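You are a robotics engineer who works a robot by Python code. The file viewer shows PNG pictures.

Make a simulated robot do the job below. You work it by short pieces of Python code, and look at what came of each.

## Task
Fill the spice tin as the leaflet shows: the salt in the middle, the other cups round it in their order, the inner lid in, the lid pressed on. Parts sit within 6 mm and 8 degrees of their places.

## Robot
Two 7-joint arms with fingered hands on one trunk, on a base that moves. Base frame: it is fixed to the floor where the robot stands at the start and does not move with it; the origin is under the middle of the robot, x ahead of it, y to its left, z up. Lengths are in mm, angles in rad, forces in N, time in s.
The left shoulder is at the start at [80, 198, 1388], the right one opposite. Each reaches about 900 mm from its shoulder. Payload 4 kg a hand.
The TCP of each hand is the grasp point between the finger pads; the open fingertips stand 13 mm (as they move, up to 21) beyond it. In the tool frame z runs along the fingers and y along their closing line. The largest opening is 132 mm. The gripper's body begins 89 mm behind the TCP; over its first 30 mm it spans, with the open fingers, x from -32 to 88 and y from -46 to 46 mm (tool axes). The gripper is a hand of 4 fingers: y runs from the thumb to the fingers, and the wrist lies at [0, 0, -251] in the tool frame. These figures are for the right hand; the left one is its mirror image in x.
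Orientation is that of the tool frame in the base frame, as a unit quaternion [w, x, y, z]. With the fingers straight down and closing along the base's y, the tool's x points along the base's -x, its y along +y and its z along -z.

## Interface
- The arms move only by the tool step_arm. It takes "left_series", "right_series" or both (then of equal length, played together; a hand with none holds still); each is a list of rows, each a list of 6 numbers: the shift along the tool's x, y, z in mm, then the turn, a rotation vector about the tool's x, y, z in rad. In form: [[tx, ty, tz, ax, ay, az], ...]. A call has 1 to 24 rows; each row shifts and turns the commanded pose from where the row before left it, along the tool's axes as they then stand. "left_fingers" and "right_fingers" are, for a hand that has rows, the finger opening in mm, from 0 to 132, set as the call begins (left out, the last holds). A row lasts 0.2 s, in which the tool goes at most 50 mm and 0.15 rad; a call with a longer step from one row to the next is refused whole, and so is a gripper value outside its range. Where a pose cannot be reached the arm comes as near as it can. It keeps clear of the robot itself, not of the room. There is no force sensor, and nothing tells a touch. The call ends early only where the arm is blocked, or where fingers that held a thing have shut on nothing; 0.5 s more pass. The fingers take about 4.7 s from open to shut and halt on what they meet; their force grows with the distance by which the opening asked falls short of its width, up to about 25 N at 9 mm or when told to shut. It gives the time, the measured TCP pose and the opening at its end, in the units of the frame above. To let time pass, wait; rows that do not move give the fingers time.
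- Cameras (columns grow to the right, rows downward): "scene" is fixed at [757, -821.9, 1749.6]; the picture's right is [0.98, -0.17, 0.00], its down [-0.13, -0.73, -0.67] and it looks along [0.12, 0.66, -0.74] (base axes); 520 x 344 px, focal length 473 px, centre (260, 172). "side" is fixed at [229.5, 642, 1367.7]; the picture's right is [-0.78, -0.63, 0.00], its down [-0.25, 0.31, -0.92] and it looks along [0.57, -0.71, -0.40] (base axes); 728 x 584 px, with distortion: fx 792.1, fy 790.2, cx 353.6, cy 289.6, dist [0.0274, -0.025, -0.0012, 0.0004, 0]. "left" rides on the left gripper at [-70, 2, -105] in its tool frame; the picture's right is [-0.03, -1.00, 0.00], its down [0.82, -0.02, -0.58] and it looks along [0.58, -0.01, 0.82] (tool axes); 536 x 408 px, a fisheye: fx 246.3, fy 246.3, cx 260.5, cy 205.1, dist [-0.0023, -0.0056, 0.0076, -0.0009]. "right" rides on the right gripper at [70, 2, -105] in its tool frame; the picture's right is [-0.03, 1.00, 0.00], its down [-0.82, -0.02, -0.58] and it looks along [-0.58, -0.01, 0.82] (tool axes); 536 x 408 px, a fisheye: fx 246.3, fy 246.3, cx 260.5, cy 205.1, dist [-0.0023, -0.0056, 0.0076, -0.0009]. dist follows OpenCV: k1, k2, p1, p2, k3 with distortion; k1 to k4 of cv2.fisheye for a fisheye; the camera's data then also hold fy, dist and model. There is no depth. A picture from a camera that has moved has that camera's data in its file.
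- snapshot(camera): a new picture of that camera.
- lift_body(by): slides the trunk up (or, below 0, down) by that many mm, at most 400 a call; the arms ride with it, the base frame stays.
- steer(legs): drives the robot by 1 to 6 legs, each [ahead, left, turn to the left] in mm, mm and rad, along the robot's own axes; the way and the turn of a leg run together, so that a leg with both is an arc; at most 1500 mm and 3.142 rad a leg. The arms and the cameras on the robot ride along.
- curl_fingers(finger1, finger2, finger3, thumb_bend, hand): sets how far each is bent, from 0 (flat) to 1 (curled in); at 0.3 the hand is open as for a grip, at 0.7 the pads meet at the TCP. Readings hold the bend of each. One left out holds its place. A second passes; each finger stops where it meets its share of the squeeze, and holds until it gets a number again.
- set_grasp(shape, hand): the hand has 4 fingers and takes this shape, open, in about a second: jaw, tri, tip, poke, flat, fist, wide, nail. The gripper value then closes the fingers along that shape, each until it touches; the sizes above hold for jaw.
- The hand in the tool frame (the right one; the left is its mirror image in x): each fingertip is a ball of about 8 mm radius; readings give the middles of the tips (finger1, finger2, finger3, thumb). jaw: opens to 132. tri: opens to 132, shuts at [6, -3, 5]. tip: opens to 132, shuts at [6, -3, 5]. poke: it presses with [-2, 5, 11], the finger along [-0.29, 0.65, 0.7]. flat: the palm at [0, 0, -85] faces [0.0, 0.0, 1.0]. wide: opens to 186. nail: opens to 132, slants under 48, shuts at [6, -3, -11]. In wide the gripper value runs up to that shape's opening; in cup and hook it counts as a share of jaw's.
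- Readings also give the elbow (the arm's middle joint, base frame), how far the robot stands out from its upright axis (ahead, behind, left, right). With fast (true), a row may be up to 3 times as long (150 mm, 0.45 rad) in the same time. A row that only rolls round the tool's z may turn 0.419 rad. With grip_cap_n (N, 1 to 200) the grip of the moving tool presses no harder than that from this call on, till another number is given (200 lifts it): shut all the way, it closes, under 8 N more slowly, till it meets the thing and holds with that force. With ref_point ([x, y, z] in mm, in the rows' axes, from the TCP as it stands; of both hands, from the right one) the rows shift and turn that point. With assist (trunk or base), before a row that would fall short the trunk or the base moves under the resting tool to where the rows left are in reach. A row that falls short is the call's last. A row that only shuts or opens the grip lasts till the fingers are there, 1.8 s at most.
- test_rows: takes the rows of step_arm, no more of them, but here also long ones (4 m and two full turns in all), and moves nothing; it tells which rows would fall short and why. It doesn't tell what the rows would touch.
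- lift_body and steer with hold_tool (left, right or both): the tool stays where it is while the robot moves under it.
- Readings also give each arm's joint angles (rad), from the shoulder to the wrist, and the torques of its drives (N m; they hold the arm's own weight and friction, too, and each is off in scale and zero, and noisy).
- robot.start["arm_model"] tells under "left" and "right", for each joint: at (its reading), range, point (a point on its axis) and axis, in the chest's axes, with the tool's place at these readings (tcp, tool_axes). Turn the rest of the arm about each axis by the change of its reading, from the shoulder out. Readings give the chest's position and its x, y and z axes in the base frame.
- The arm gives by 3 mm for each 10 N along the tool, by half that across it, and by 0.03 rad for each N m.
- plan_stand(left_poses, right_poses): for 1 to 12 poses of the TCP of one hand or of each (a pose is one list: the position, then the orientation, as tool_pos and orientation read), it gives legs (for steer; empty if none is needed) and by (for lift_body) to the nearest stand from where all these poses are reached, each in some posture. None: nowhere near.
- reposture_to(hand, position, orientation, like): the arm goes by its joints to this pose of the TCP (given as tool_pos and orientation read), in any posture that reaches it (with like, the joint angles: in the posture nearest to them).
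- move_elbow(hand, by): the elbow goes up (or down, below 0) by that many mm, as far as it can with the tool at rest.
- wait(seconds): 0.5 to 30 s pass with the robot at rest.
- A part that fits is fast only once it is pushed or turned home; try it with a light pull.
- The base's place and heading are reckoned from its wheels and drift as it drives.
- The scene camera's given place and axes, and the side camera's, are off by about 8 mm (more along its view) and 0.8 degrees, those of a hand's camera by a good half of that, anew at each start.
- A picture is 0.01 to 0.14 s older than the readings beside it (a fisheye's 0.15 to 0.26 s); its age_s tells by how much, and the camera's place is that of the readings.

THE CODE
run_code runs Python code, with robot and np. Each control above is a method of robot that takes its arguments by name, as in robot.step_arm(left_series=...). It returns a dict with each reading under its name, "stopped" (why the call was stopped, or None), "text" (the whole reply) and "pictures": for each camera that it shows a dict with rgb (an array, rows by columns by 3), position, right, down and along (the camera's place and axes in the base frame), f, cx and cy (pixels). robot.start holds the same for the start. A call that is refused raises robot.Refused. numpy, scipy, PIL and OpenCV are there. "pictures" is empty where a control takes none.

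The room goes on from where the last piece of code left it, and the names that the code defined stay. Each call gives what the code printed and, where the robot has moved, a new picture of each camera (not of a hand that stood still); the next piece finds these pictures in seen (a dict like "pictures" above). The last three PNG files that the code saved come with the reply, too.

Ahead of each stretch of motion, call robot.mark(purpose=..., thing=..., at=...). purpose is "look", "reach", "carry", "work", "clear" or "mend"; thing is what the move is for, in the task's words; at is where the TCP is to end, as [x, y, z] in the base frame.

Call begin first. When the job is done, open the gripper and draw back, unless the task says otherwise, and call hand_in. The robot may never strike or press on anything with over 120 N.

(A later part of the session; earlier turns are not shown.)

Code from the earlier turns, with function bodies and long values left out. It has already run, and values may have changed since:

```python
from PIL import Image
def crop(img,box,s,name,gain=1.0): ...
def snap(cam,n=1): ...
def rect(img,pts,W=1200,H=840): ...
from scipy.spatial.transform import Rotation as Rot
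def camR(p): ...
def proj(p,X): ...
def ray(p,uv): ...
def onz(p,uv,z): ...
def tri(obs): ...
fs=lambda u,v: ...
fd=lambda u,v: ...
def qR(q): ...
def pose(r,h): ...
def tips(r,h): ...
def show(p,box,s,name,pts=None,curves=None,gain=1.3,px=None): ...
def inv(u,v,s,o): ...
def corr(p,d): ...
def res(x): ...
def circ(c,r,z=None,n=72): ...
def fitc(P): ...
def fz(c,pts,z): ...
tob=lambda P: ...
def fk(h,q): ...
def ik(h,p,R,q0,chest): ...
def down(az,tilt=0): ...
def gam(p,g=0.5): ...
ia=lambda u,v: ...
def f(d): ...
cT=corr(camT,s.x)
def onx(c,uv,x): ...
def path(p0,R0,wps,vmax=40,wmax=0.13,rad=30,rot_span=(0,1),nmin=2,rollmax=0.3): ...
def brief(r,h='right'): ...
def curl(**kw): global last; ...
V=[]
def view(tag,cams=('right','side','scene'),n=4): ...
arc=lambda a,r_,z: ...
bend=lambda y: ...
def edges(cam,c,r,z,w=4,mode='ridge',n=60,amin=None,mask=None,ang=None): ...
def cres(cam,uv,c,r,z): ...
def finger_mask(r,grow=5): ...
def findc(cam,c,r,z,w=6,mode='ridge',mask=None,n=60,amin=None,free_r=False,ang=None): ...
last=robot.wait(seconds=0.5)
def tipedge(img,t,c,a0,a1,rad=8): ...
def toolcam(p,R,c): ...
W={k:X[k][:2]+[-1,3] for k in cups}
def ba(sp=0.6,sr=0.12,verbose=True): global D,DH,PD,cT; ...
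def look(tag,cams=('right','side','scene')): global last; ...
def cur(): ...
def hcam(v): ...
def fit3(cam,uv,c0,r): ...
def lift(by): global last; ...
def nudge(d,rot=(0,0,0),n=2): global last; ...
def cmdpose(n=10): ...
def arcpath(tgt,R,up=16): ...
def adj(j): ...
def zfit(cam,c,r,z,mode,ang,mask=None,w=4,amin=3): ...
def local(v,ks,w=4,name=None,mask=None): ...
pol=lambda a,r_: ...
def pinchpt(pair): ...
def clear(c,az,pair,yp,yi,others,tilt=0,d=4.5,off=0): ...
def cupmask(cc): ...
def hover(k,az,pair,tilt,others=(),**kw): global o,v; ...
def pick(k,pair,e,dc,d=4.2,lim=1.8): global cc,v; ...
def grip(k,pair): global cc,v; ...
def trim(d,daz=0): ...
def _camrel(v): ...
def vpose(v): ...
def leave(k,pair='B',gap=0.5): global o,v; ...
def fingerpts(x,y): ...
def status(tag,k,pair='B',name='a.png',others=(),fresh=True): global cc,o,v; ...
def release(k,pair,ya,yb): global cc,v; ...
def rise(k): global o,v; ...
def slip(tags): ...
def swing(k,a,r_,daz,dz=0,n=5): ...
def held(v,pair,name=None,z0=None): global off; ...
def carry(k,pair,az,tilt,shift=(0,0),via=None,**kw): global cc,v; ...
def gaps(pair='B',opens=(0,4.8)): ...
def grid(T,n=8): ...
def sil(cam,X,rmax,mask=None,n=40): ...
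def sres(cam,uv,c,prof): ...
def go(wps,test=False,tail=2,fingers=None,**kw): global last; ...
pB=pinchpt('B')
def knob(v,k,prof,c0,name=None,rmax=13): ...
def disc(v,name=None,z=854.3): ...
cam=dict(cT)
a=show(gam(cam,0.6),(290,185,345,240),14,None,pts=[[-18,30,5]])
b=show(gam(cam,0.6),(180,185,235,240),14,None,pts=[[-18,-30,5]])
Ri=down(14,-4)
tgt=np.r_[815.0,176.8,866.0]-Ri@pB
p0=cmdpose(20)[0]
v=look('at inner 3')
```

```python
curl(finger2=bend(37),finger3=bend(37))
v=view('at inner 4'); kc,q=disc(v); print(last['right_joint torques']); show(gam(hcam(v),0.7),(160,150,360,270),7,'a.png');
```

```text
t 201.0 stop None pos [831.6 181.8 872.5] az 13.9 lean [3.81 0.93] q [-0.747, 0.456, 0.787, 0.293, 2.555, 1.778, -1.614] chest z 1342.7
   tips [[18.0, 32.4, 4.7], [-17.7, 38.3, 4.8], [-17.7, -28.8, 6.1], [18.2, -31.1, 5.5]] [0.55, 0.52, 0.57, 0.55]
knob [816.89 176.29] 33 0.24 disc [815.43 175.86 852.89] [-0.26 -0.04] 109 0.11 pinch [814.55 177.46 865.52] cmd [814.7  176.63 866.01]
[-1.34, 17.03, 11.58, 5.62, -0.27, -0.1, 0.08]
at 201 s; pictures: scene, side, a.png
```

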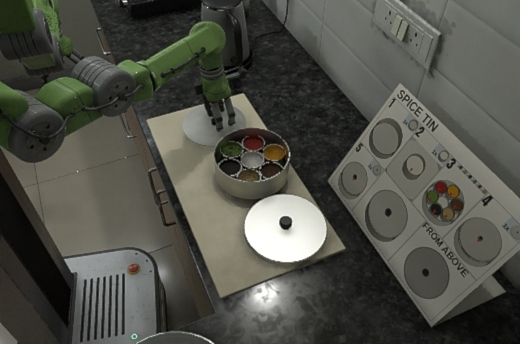

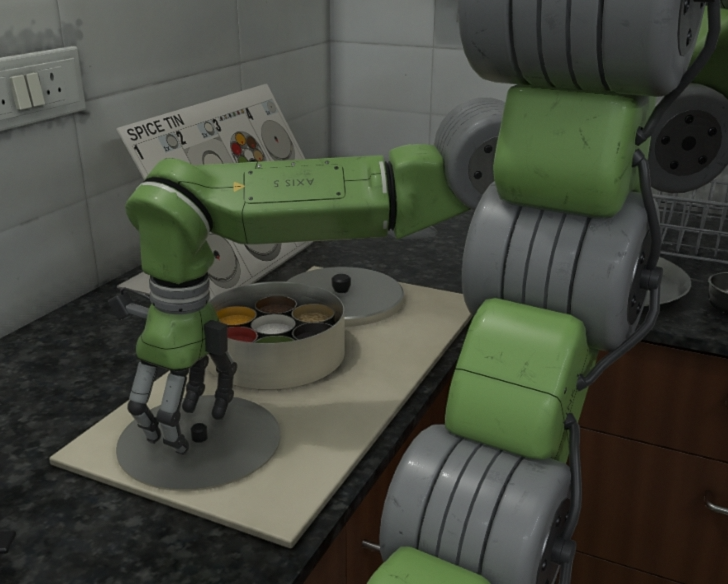

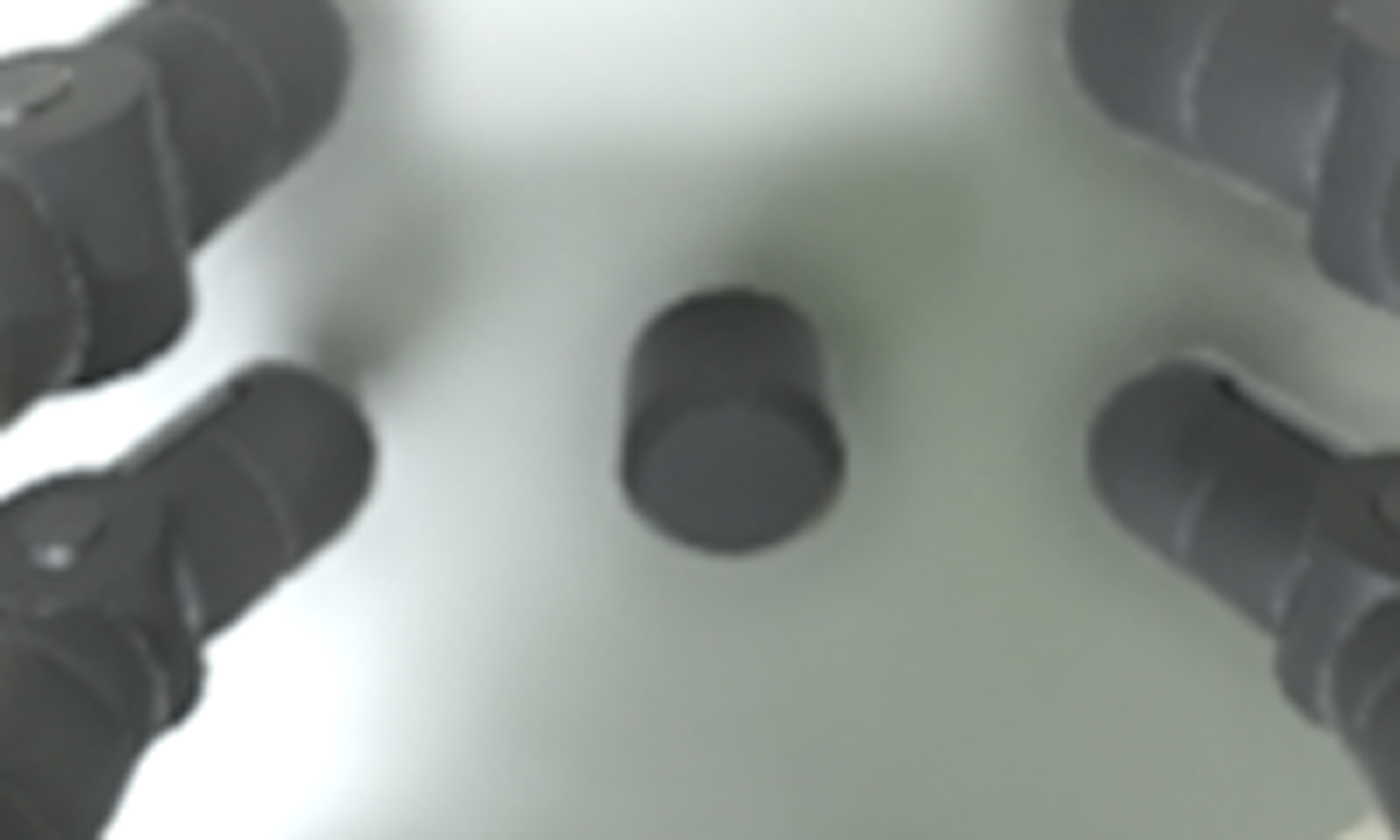

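```python
v=look('at inner 5'); brief(last); kc,q=disc(v); print(last['right_joint torques']); show(gam(hcam(v),0.7),(160,150,360,270),7,'a.png');
```

```text
t 201.5 stop None pos [831.8 181.  873.5] az 13.8 lean [3.92 0.94] q [-0.747, 0.454, 0.789, 0.293, 2.553, 1.778, -1.614] chest z 1342.8
   tips [[18.0, 32.4, 4.7], [-17.7, 38.3, 4.8], [-17.5, -36.9, 6.8], [18.2, -31.1, 5.5]] [0.55, 0.52, 0.52, 0.55]
knob [814.13 176.69] 32 0.33 disc [814.34 176.5  855.31] [-0.3  -0.25] 107 0.12 pinch [813.77 177.1  866.78] cmd [814.59 176.68 865.92]
[-1.2, 17.08, 11.61, 5.33, 0.02, 0.06, -0.01]
at 202 s; pictures: scene, side, a.png
```

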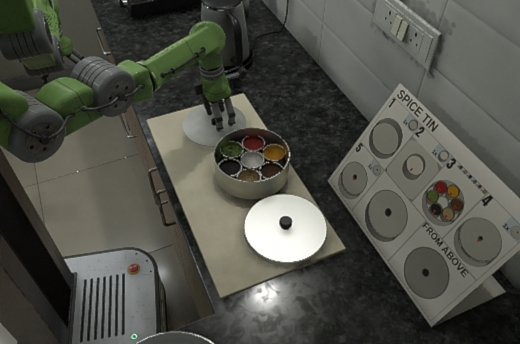

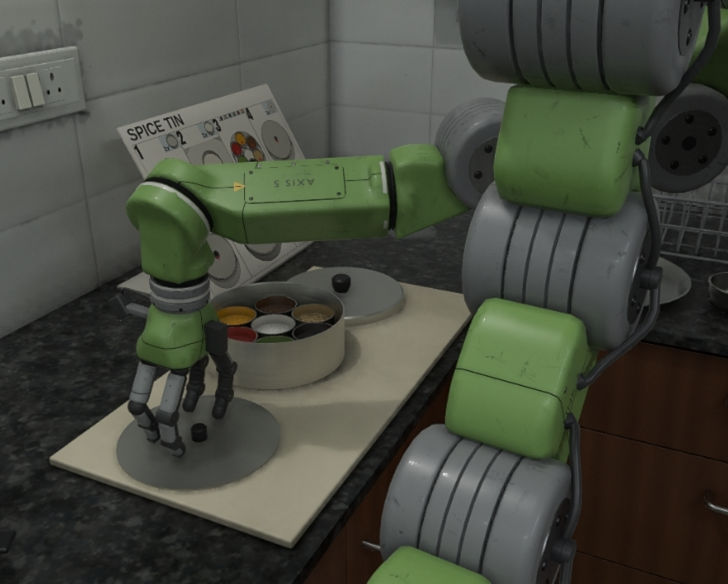

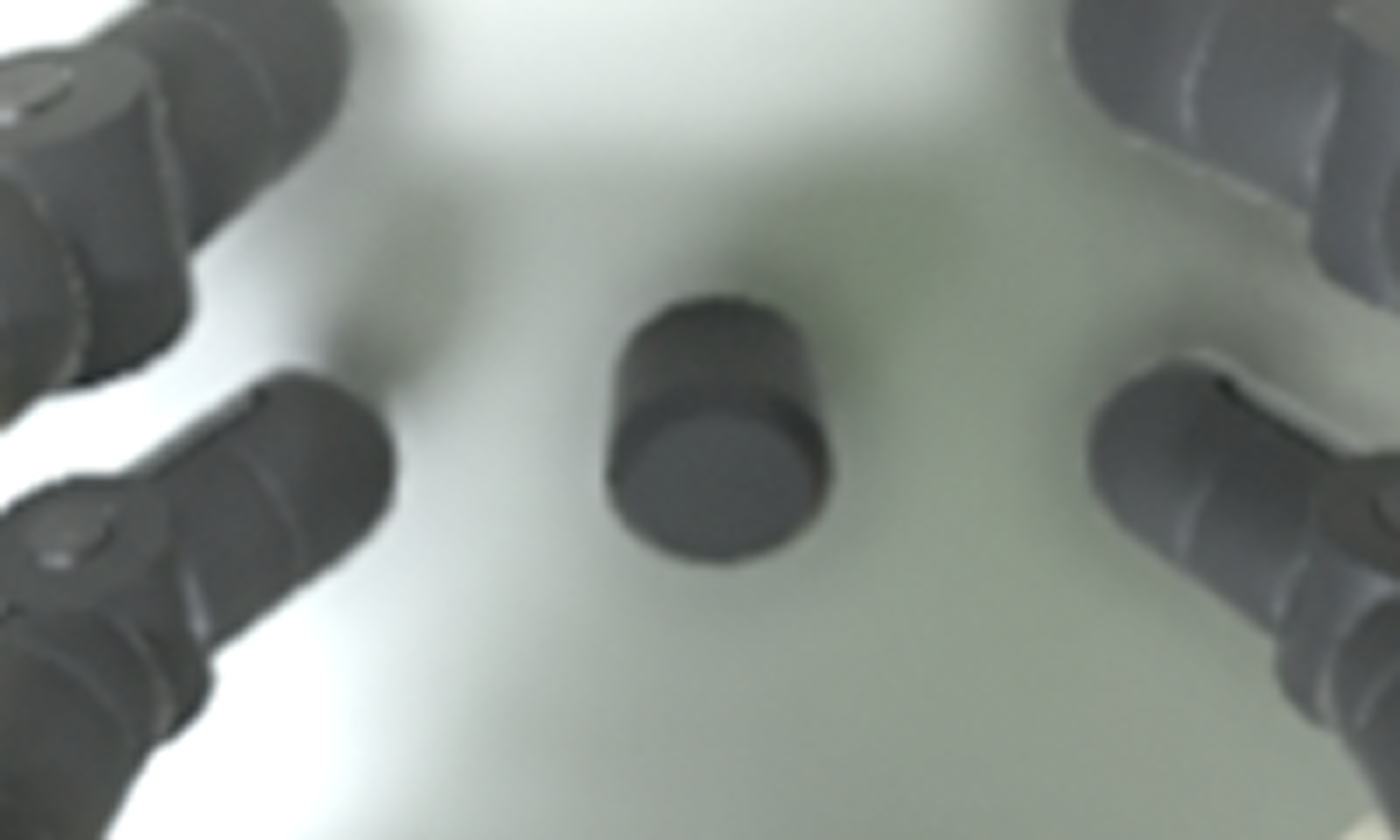

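```python
p,R=cur(); row=np.r_[R.T@np.array([0,0,4.]),0,0,0]
last=robot.step_arm(right_series=[row.tolist()]+[[0]*6]*8,right_fingers=21); brief(last)
v=look('at inner 6'); brief(last); kc,q=disc(v); print(last['right_joint torques']); show(gam(hcam(v),0.7),(160,130,360,270),7,'a.png');
```

```text
t 203.5 stop None pos [832.3 182.  876.4] az 13.9 lean [3.82 0.81] q [-0.749, 0.452, 0.799, 0.293, 2.548, 1.789, -1.618] chest z 1342.7
   tips [[18.8, 18.4, 4.9], [-18.1, 18.7, 5.8], [-18.5, -17.2, 5.1], [19.1, -17.9, 4.6]] [0.64, 0.64, 0.64, 0.64]
t 204.0 stop None pos [832.4 181.9 876.4] az 13.9 lean [3.82 0.81] q [-0.749, 0.452, 0.799, 0.293, 2.548, 1.789, -1.618] chest z 1342.7
   tips [[18.8, 18.4, 4.9], [-18.1, 18.7, 5.8], [-18.5, -17.2, 5.1], [19.1, -17.9, 4.6]] [0.64, 0.64, 0.64, 0.64]
knob [814.86 176.48] 19 0.31 disc [815.26 176.44 855.27] [-0.16 -0.14] 103 0.1 pinch [814.57 177.57 870.55] cmd [814.48 177.19 870.06]
[-1.21, 17.54, 11.99, 5.72, -0.11, -0.01, 0.03]
at 204 s; pictures: scene, right, side, a.png
```

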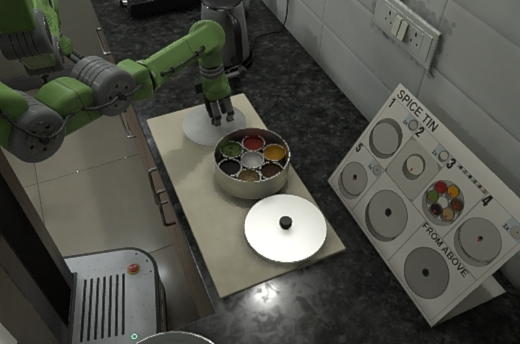

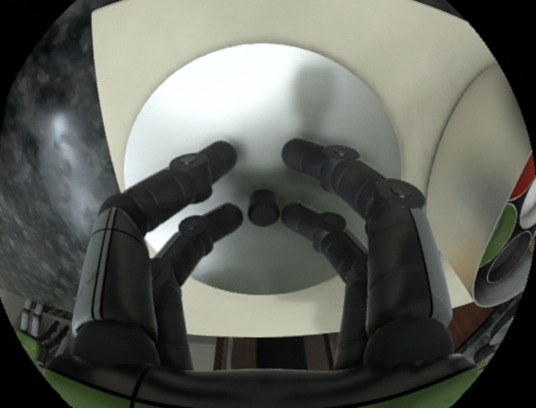

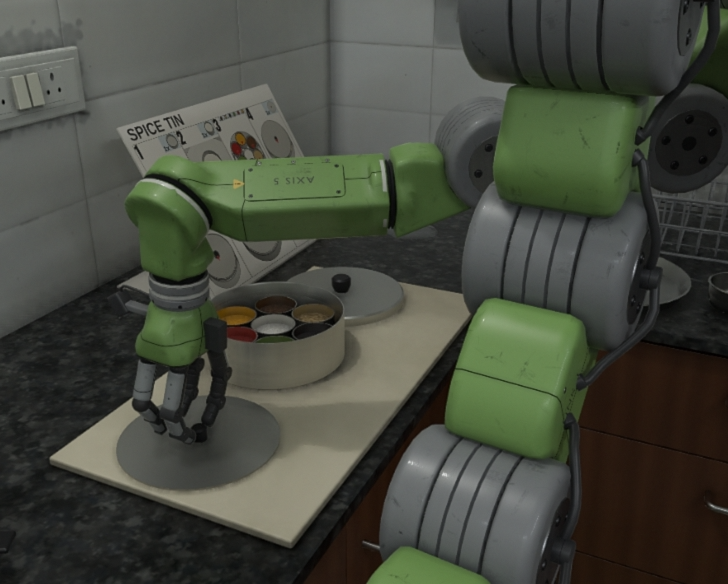

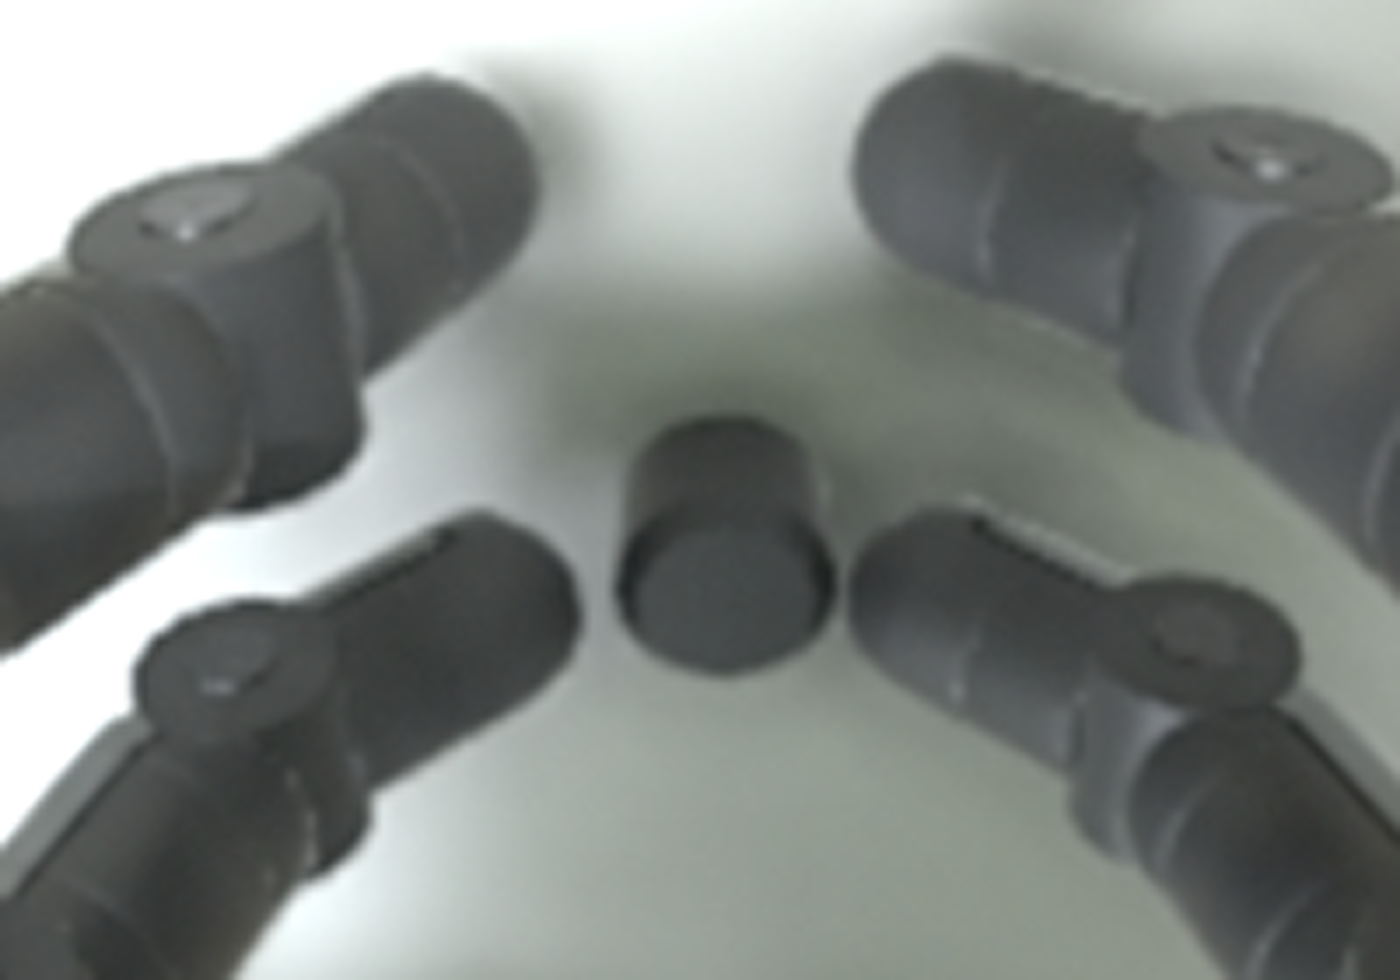

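```python
p,R=cur(); robot.mark(purpose='reach',thing='inner lid',at=(p+[0,0,-3.9]).tolist())
nudge([0.4,-0.5,-3.9],n=3)
v=look('at inner 7'); brief(last); kc,q=disc(v); print(last['right_joint torques']); show(gam(hcam(v),0.7),(160,130,360,270),7,'a.png');
```

```text
t 204.9 stop None pos [832.3 180.6 874.5] az 13.9 lean [3.82 0.81] q [-0.747, 0.454, 0.794, 0.293, 2.552, 1.784, -1.616] chest z 1342.7
   tips [[18.8, 18.4, 4.9], [-18.1, 18.7, 5.8], [-18.5, -17.2, 5.1], [19.1, -17.9, 4.6]] [0.64, 0.64, 0.64, 0.64]
   nudged [-0.1 -1.3 -1.9] of [ 0.4 -0.5 -3.9]
t 205.4 stop None pos [832.2 180.6 874.5] az 13.9 lean [3.82 0.81] q [-0.747, 0.454, 0.794, 0.293, 2.552, 1.784, -1.616] chest z 1342.7
   tips [[18.8, 18.4, 4.9], [-18.1, 18.7, 5.8], [-18.5, -17.2, 5.1], [19.1, -17.9, 4.6]] [0.64, 0.64, 0.64, 0.64]
knob [814.68 176.17] 19 0.24 disc [814.61 176.04 854.63] [-0.08 -0.1 ] 105 0.11 pinch [814.56 176.31 868.07] cmd [814.82 176.7  866.23]
[-1.1, 17.7, 11.92, 5.58, -0.09, -0.02, 0.0]
at 205 s; pictures: scene, side, a.png
```

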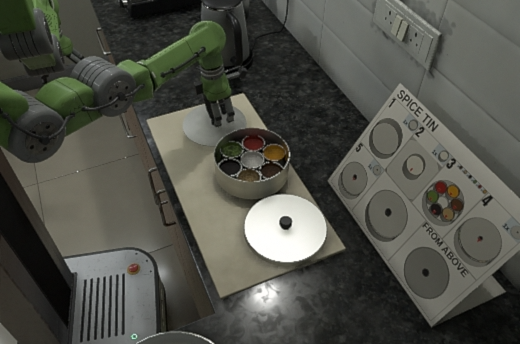

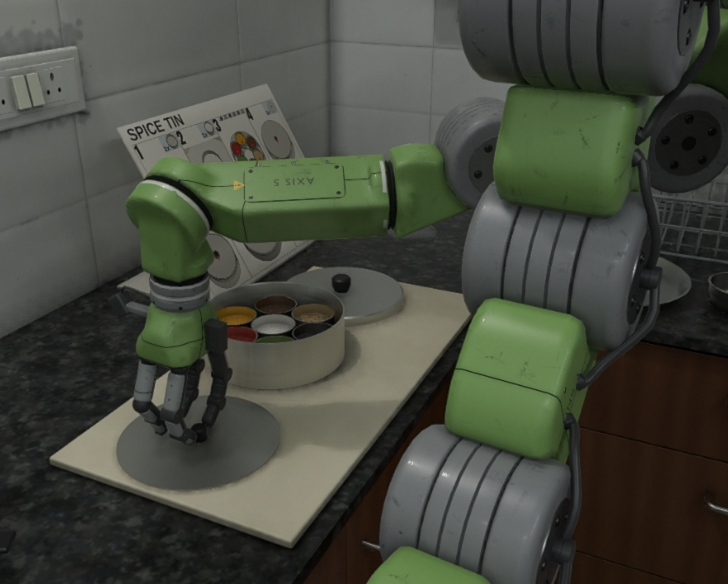

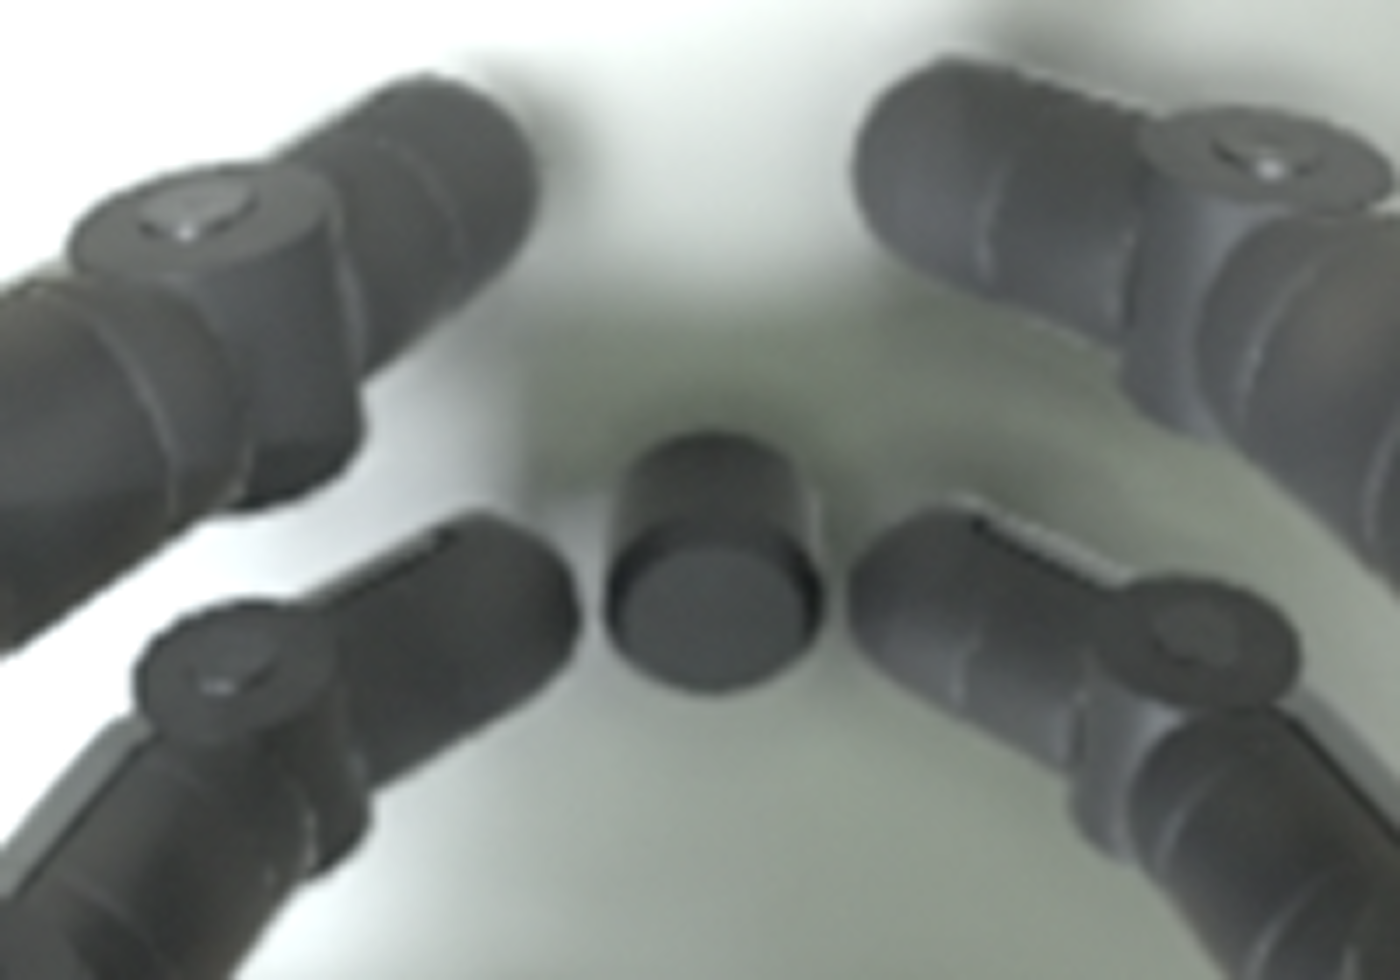

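```python
nudge([0,0,-0.8],n=2)
v=look('at inner 8'); kc,q=disc(v); p,R=cur(); hgt=(p+R@pB)[2]-q[2]; print('height',hgt,last['right_joint torques'])
if 10.3<hgt<12.3:
    curl(finger2=bend(5),finger3=bend(5))
    v=look('inner gripped'); brief(last); kc,q=disc(v); print(last['right_joint torques'])
show(gam(hcam(v),0.7),(160,130,360,270),7,'a.png'); show(gam(v['side'],0.7),(130,370,270,470),9,'b.png');
```

```text
t 206.2 stop None pos [831.6 181.9 871.8] az 13.9 lean [3.82 0.81] q [-0.745, 0.454, 0.785, 0.293, 2.555, 1.777, -1.614] chest z 1342.7
   tips [[18.8, 18.4, 4.9], [-18.1, 18.7, 5.8], [-18.5, -17.2, 5.1], [19.1, -17.9, 4.6]] [0.64, 0.64, 0.64, 0.64]
   nudged [-0.6  1.3 -2.7] of [ 0.   0.  -0.8]
knob [814.78 178.08] 19 0.25 disc [814.29 178.02 854.2 ] [-0.12 -0.12] 103 0.1 pinch [814.18 177.98 865.14] cmd [814.92 176.72 865.47]
height 10.94933544111882 [-1.22, 18.15, 11.92, 5.71, -0.14, -0.02, 0.0]
t 207.6 stop None pos [831.6 181.1 872.8] az 13.9 lean [3.81 0.93] q [-0.745, 0.456, 0.787, 0.293, 2.555, 1.778, -1.614] chest z 1342.7
   tips [[18.8, 18.4, 4.9], [-18.2, 15.2, 6.8], [-17.8, -14.3, 5.7], [19.1, -17.9, 4.6]] [0.64, 0.65, 0.65, 0.64]
t 208.1 stop None pos [831.6 181.1 872.8] az 13.9 lean [3.81 0.93] q [-0.745, 0.456, 0.787, 0.293, 2.555, 1.778, -1.614] chest z 1342.7
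   tips [[18.8, 18.4, 4.9], [-18.2, 15.2, 6.8], [-17.8, -14.3, 5.7], [19.1, -17.9, 4.6]] [0.64, 0.65, 0.65, 0.64]
knob [815.01 177.09] 10 0.25 disc [814.9  177.2  854.59] [-0.14 -0.17] 104 0.09 pinch [814.67 177.27 866.44] cmd [814.76 176.52 864.82]
[-0.91, 16.57, 10.86, 5.03, -0.28, -0.03, 0.02]
at 208 s; pictures: scene, side, a.png, b.png
```

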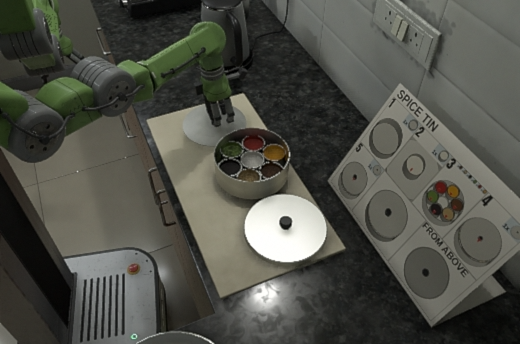

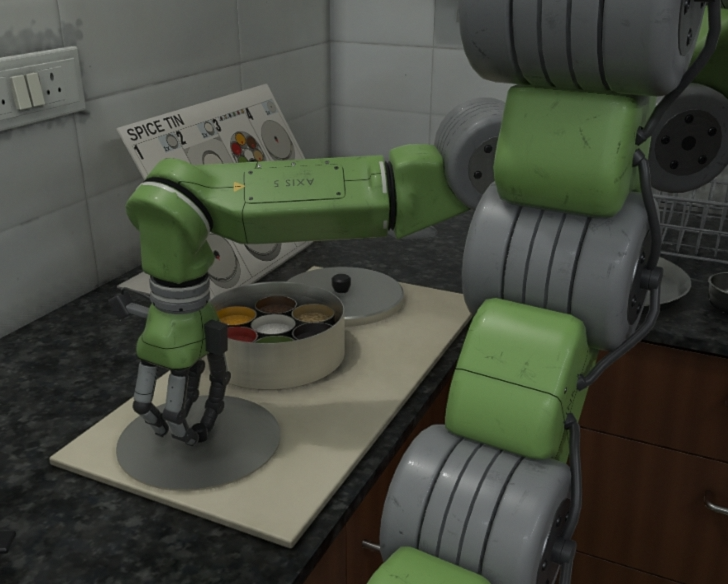

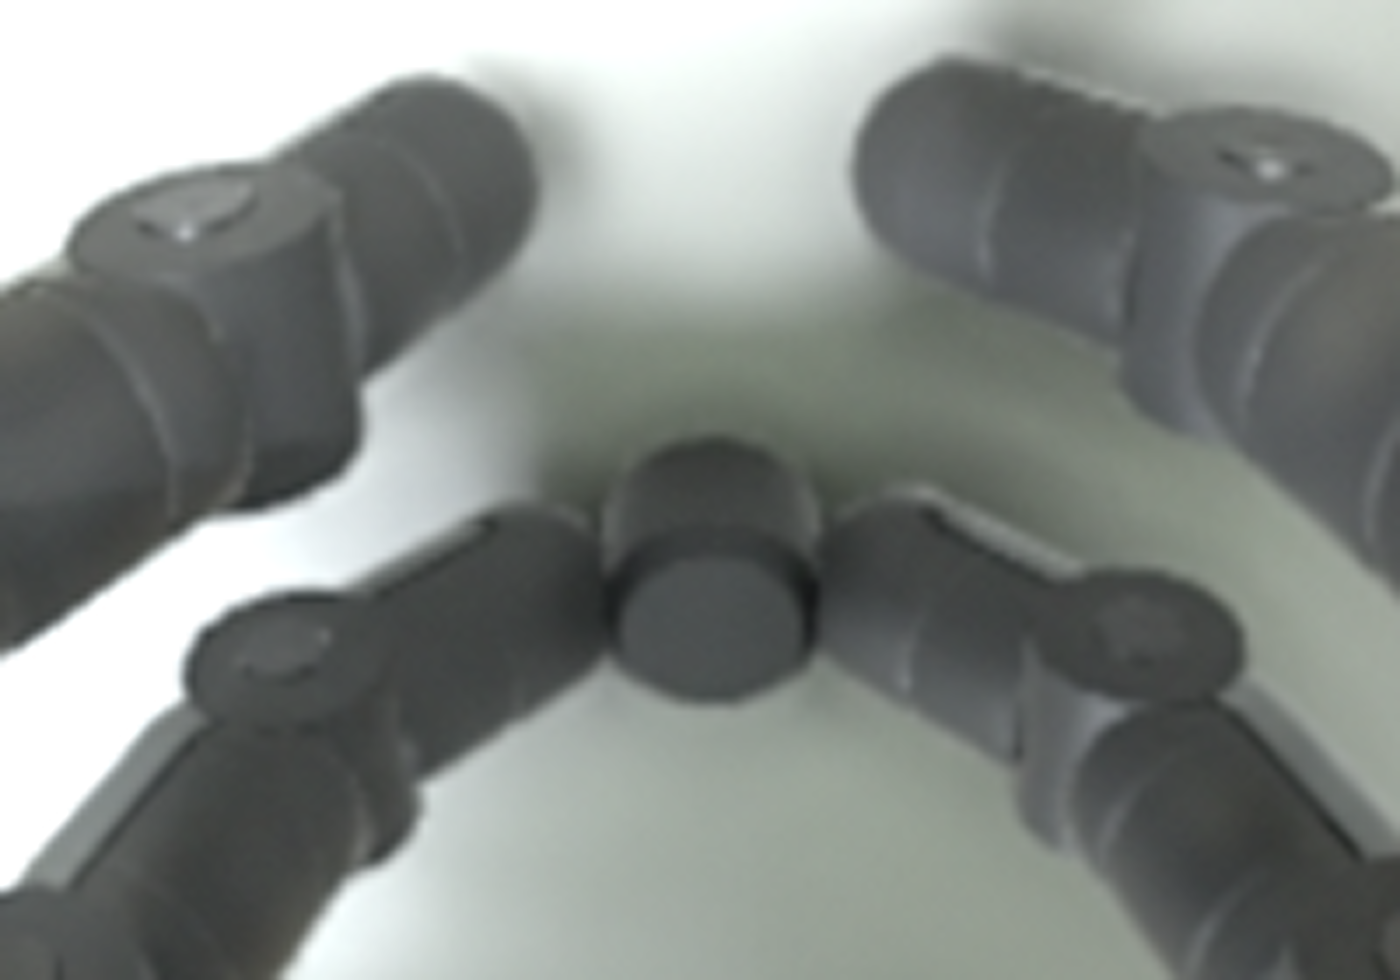

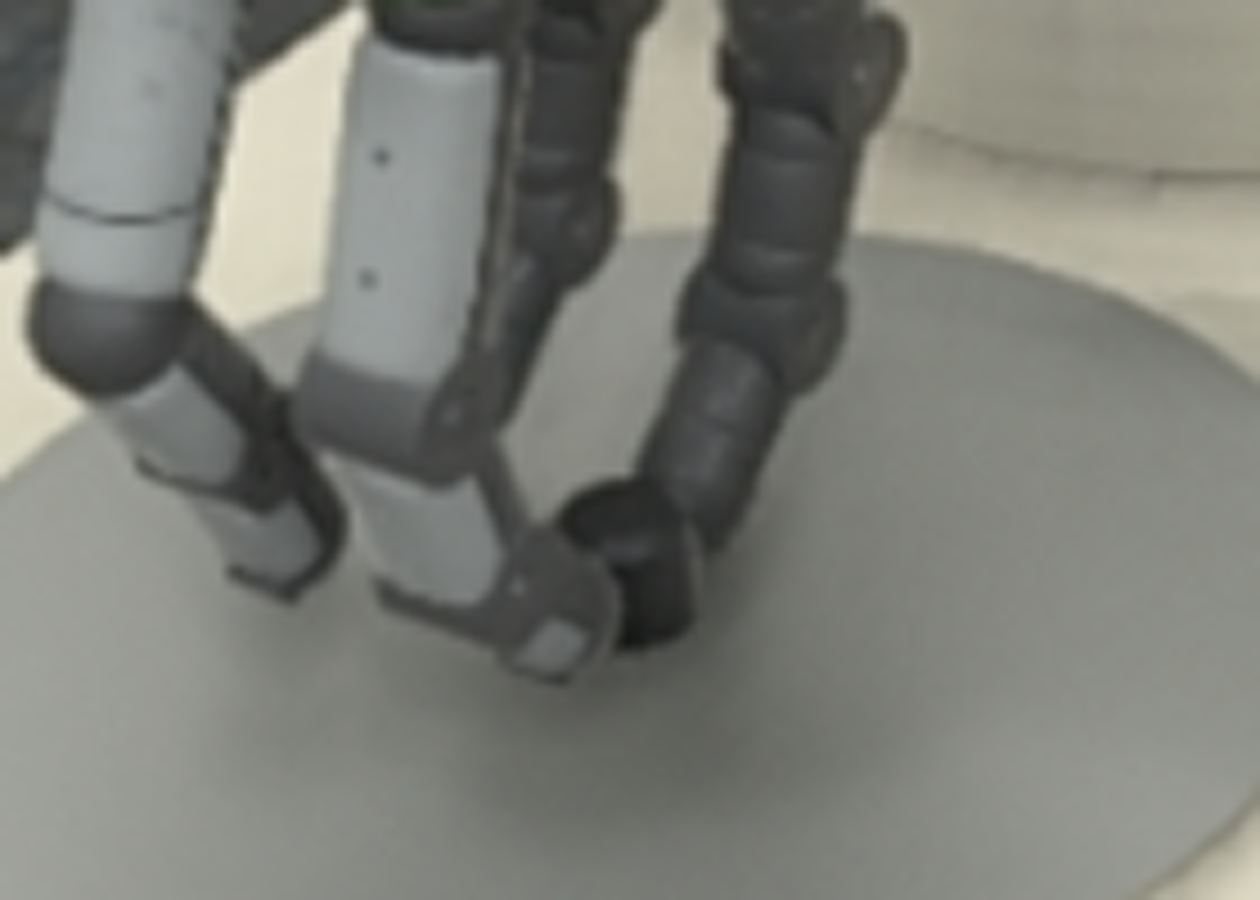

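```python
def heldd(v,r=89.0,dz=11.8,name=None,w=8,q0=None,tl0=(0,0),mask=None):
    "the held disc: centre (base frame) and tilt, by its edge"
    cam=hcam(v); p,R=vpose(v); q=p+R@pB-[0,0,dz] if q0 is None else np.array(q0,float); tl=np.array(tl0,float); m=finger_mask(v['r'],6)
    if mask is not None: m=m|mask
    for ww in (w,max(w/2,2),2,1.5):
        n=np.r_[np.tan(np.radians(tl)),1]; Q=Rot.align_vectors([n/np.linalg.norm(n)],[[0,0,1]])[0].as_matrix()
        c2=dict(cam); c2['position']=(cam['position']-q)@Q
        for k in ('right','down','along'): c2[k]=cam[k]@Q
        uv=edges(c2,[0,0],r,0,ww,'abs',180,None,m); q,tl,sd_=fit3(cam,uv,q,r)
    print('disc',q,'tilt',tl,'n',len(uv),'sd %.2f'%sd_,'from the pinch',q-(p+R@pB))
    if name: show(gam(cam,0.8),(0,0,536,408),2.5,name,px=uv)
    return q,tl,uv
robot.mark(purpose='carry',thing='inner lid',at=(np.r_[W['tin'],909]-Ri@pB).tolist())
lift(16)
v=view('inner up a bit'); q,tl,uv=heldd(v)
if q[2]>863 and np.linalg.norm(tl)<8:
    lift(last['trunk travel left (down, up)'][1]-4)
    v=look('inner lifted'); q,tl,uv=heldd(v,name='a.png',tl0=tl)
```

```text
t 209.1 stop None pos [832.7 180.2 886.9] az 13.9 lean [3.85 0.59] q [-0.745, 0.454, 0.775, 0.311, 2.552, 1.782, -1.618] chest z 1358.7
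   tips [[18.8, 18.4, 4.9], [-18.2, 15.2, 6.8], [-17.8, -14.3, 5.7], [19.1, -17.9, 4.6]] [0.64, 0.65, 0.65, 0.64]
   lifted [ 1.1 -0.9 14.1] in 1.0 [-768.0, 72.0]
disc [815.85 175.97 868.3 ] tilt [0.04 0.16] n 101 sd 0.11 from the pinch [  0.24  -0.16 -12.25]
t 210.5 stop None pos [832.4 180.6 954.8] az 13.9 lean [3.85 0.59] q [-0.745, 0.452, 0.78, 0.309, 2.55, 1.784, -1.618] chest z 1425.8
   tips [[18.8, 18.4, 4.9], [-18.2, 15.2, 6.8], [-17.8, -14.3, 5.7], [19.1, -17.9, 4.6]] [0.64, 0.65, 0.65, 0.64]
   lifted [-0.3  0.4 67.9] in 1.4 [-836.0, 4.0]
disc [815.17 176.06 937.08] tilt [-0.22  0.26] n 97 sd 0.15 from the pinch [  0.24  -0.01 -12.05]
at 211 s; pictures: scene, right, left, side, a.png
```

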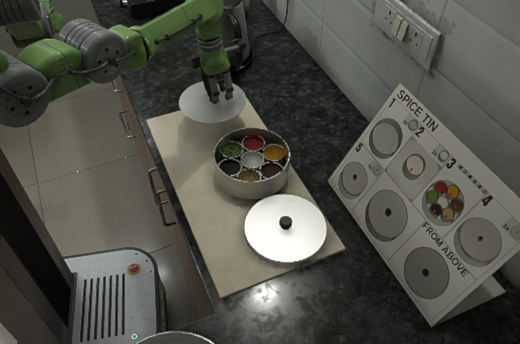

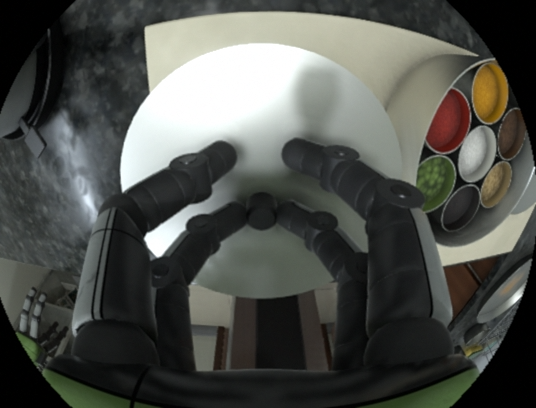

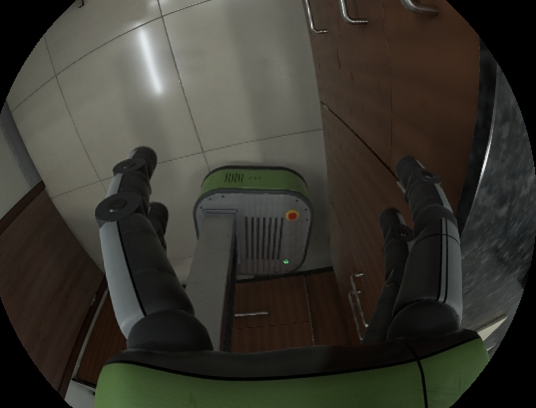

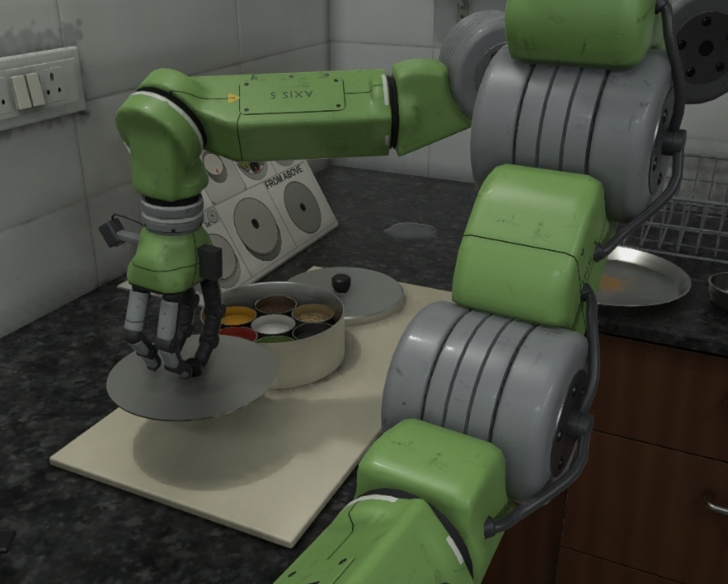

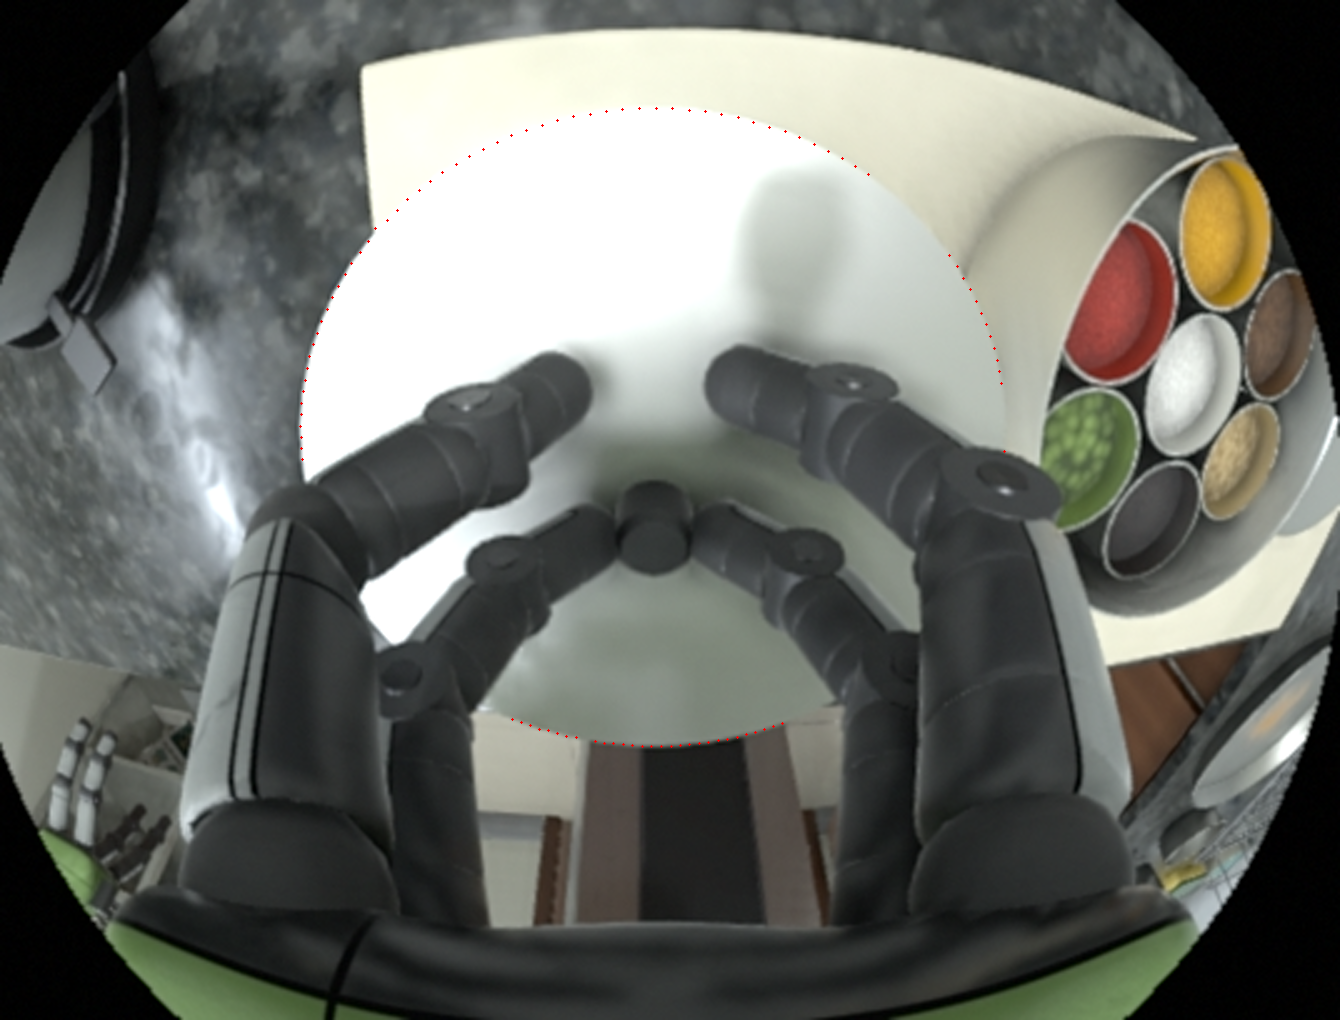

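```python
W['tin']=np.array([887.5,-17.3])
p,R=cur(); dT=(q-p)@R
tgt=np.r_[W['tin'],934]-Ri@dT
go(arcpath(tgt,Ri,up=12),vmax=24,tail=3)
v=look('inner over tin'); q,tl,uv=heldd(v,w=3)
cam=hcam(v); show(gam(cam,0.8),(90,10,440,330),4,'a.png',curves=[circ(W['tin'],92.6,917.1,120)]); show(gam(v['side'],0.7),(180,230,370,400),7,'b.png'); print(cmdpose(20)[0]-cur()[0])
```

```text
t 214.0 stop None pos [904.  -13.3 951.3] az 13.9 lean [3.85 0.59] q [-0.358, 0.18, 1.026, 0.386, 2.55, 1.84, -2.033] chest z 1426.1
   tips [[18.8, 18.4, 4.9], [-18.2, 15.2, 6.8], [-17.8, -14.3, 5.7], [19.1, -17.9, 4.6]] [0.64, 0.65, 0.65, 0.64]
   rows 15 err [-0.35 -0.21 -0.99]
disc [886.94 -18.63 933.19] tilt [-0.14  0.05] n 83 sd 0.30 from the pinch [  0.17  -0.29 -12.24]
[0.43 1.06 0.07]
at 215 s; pictures: scene, right, side, a.png, b.png
```

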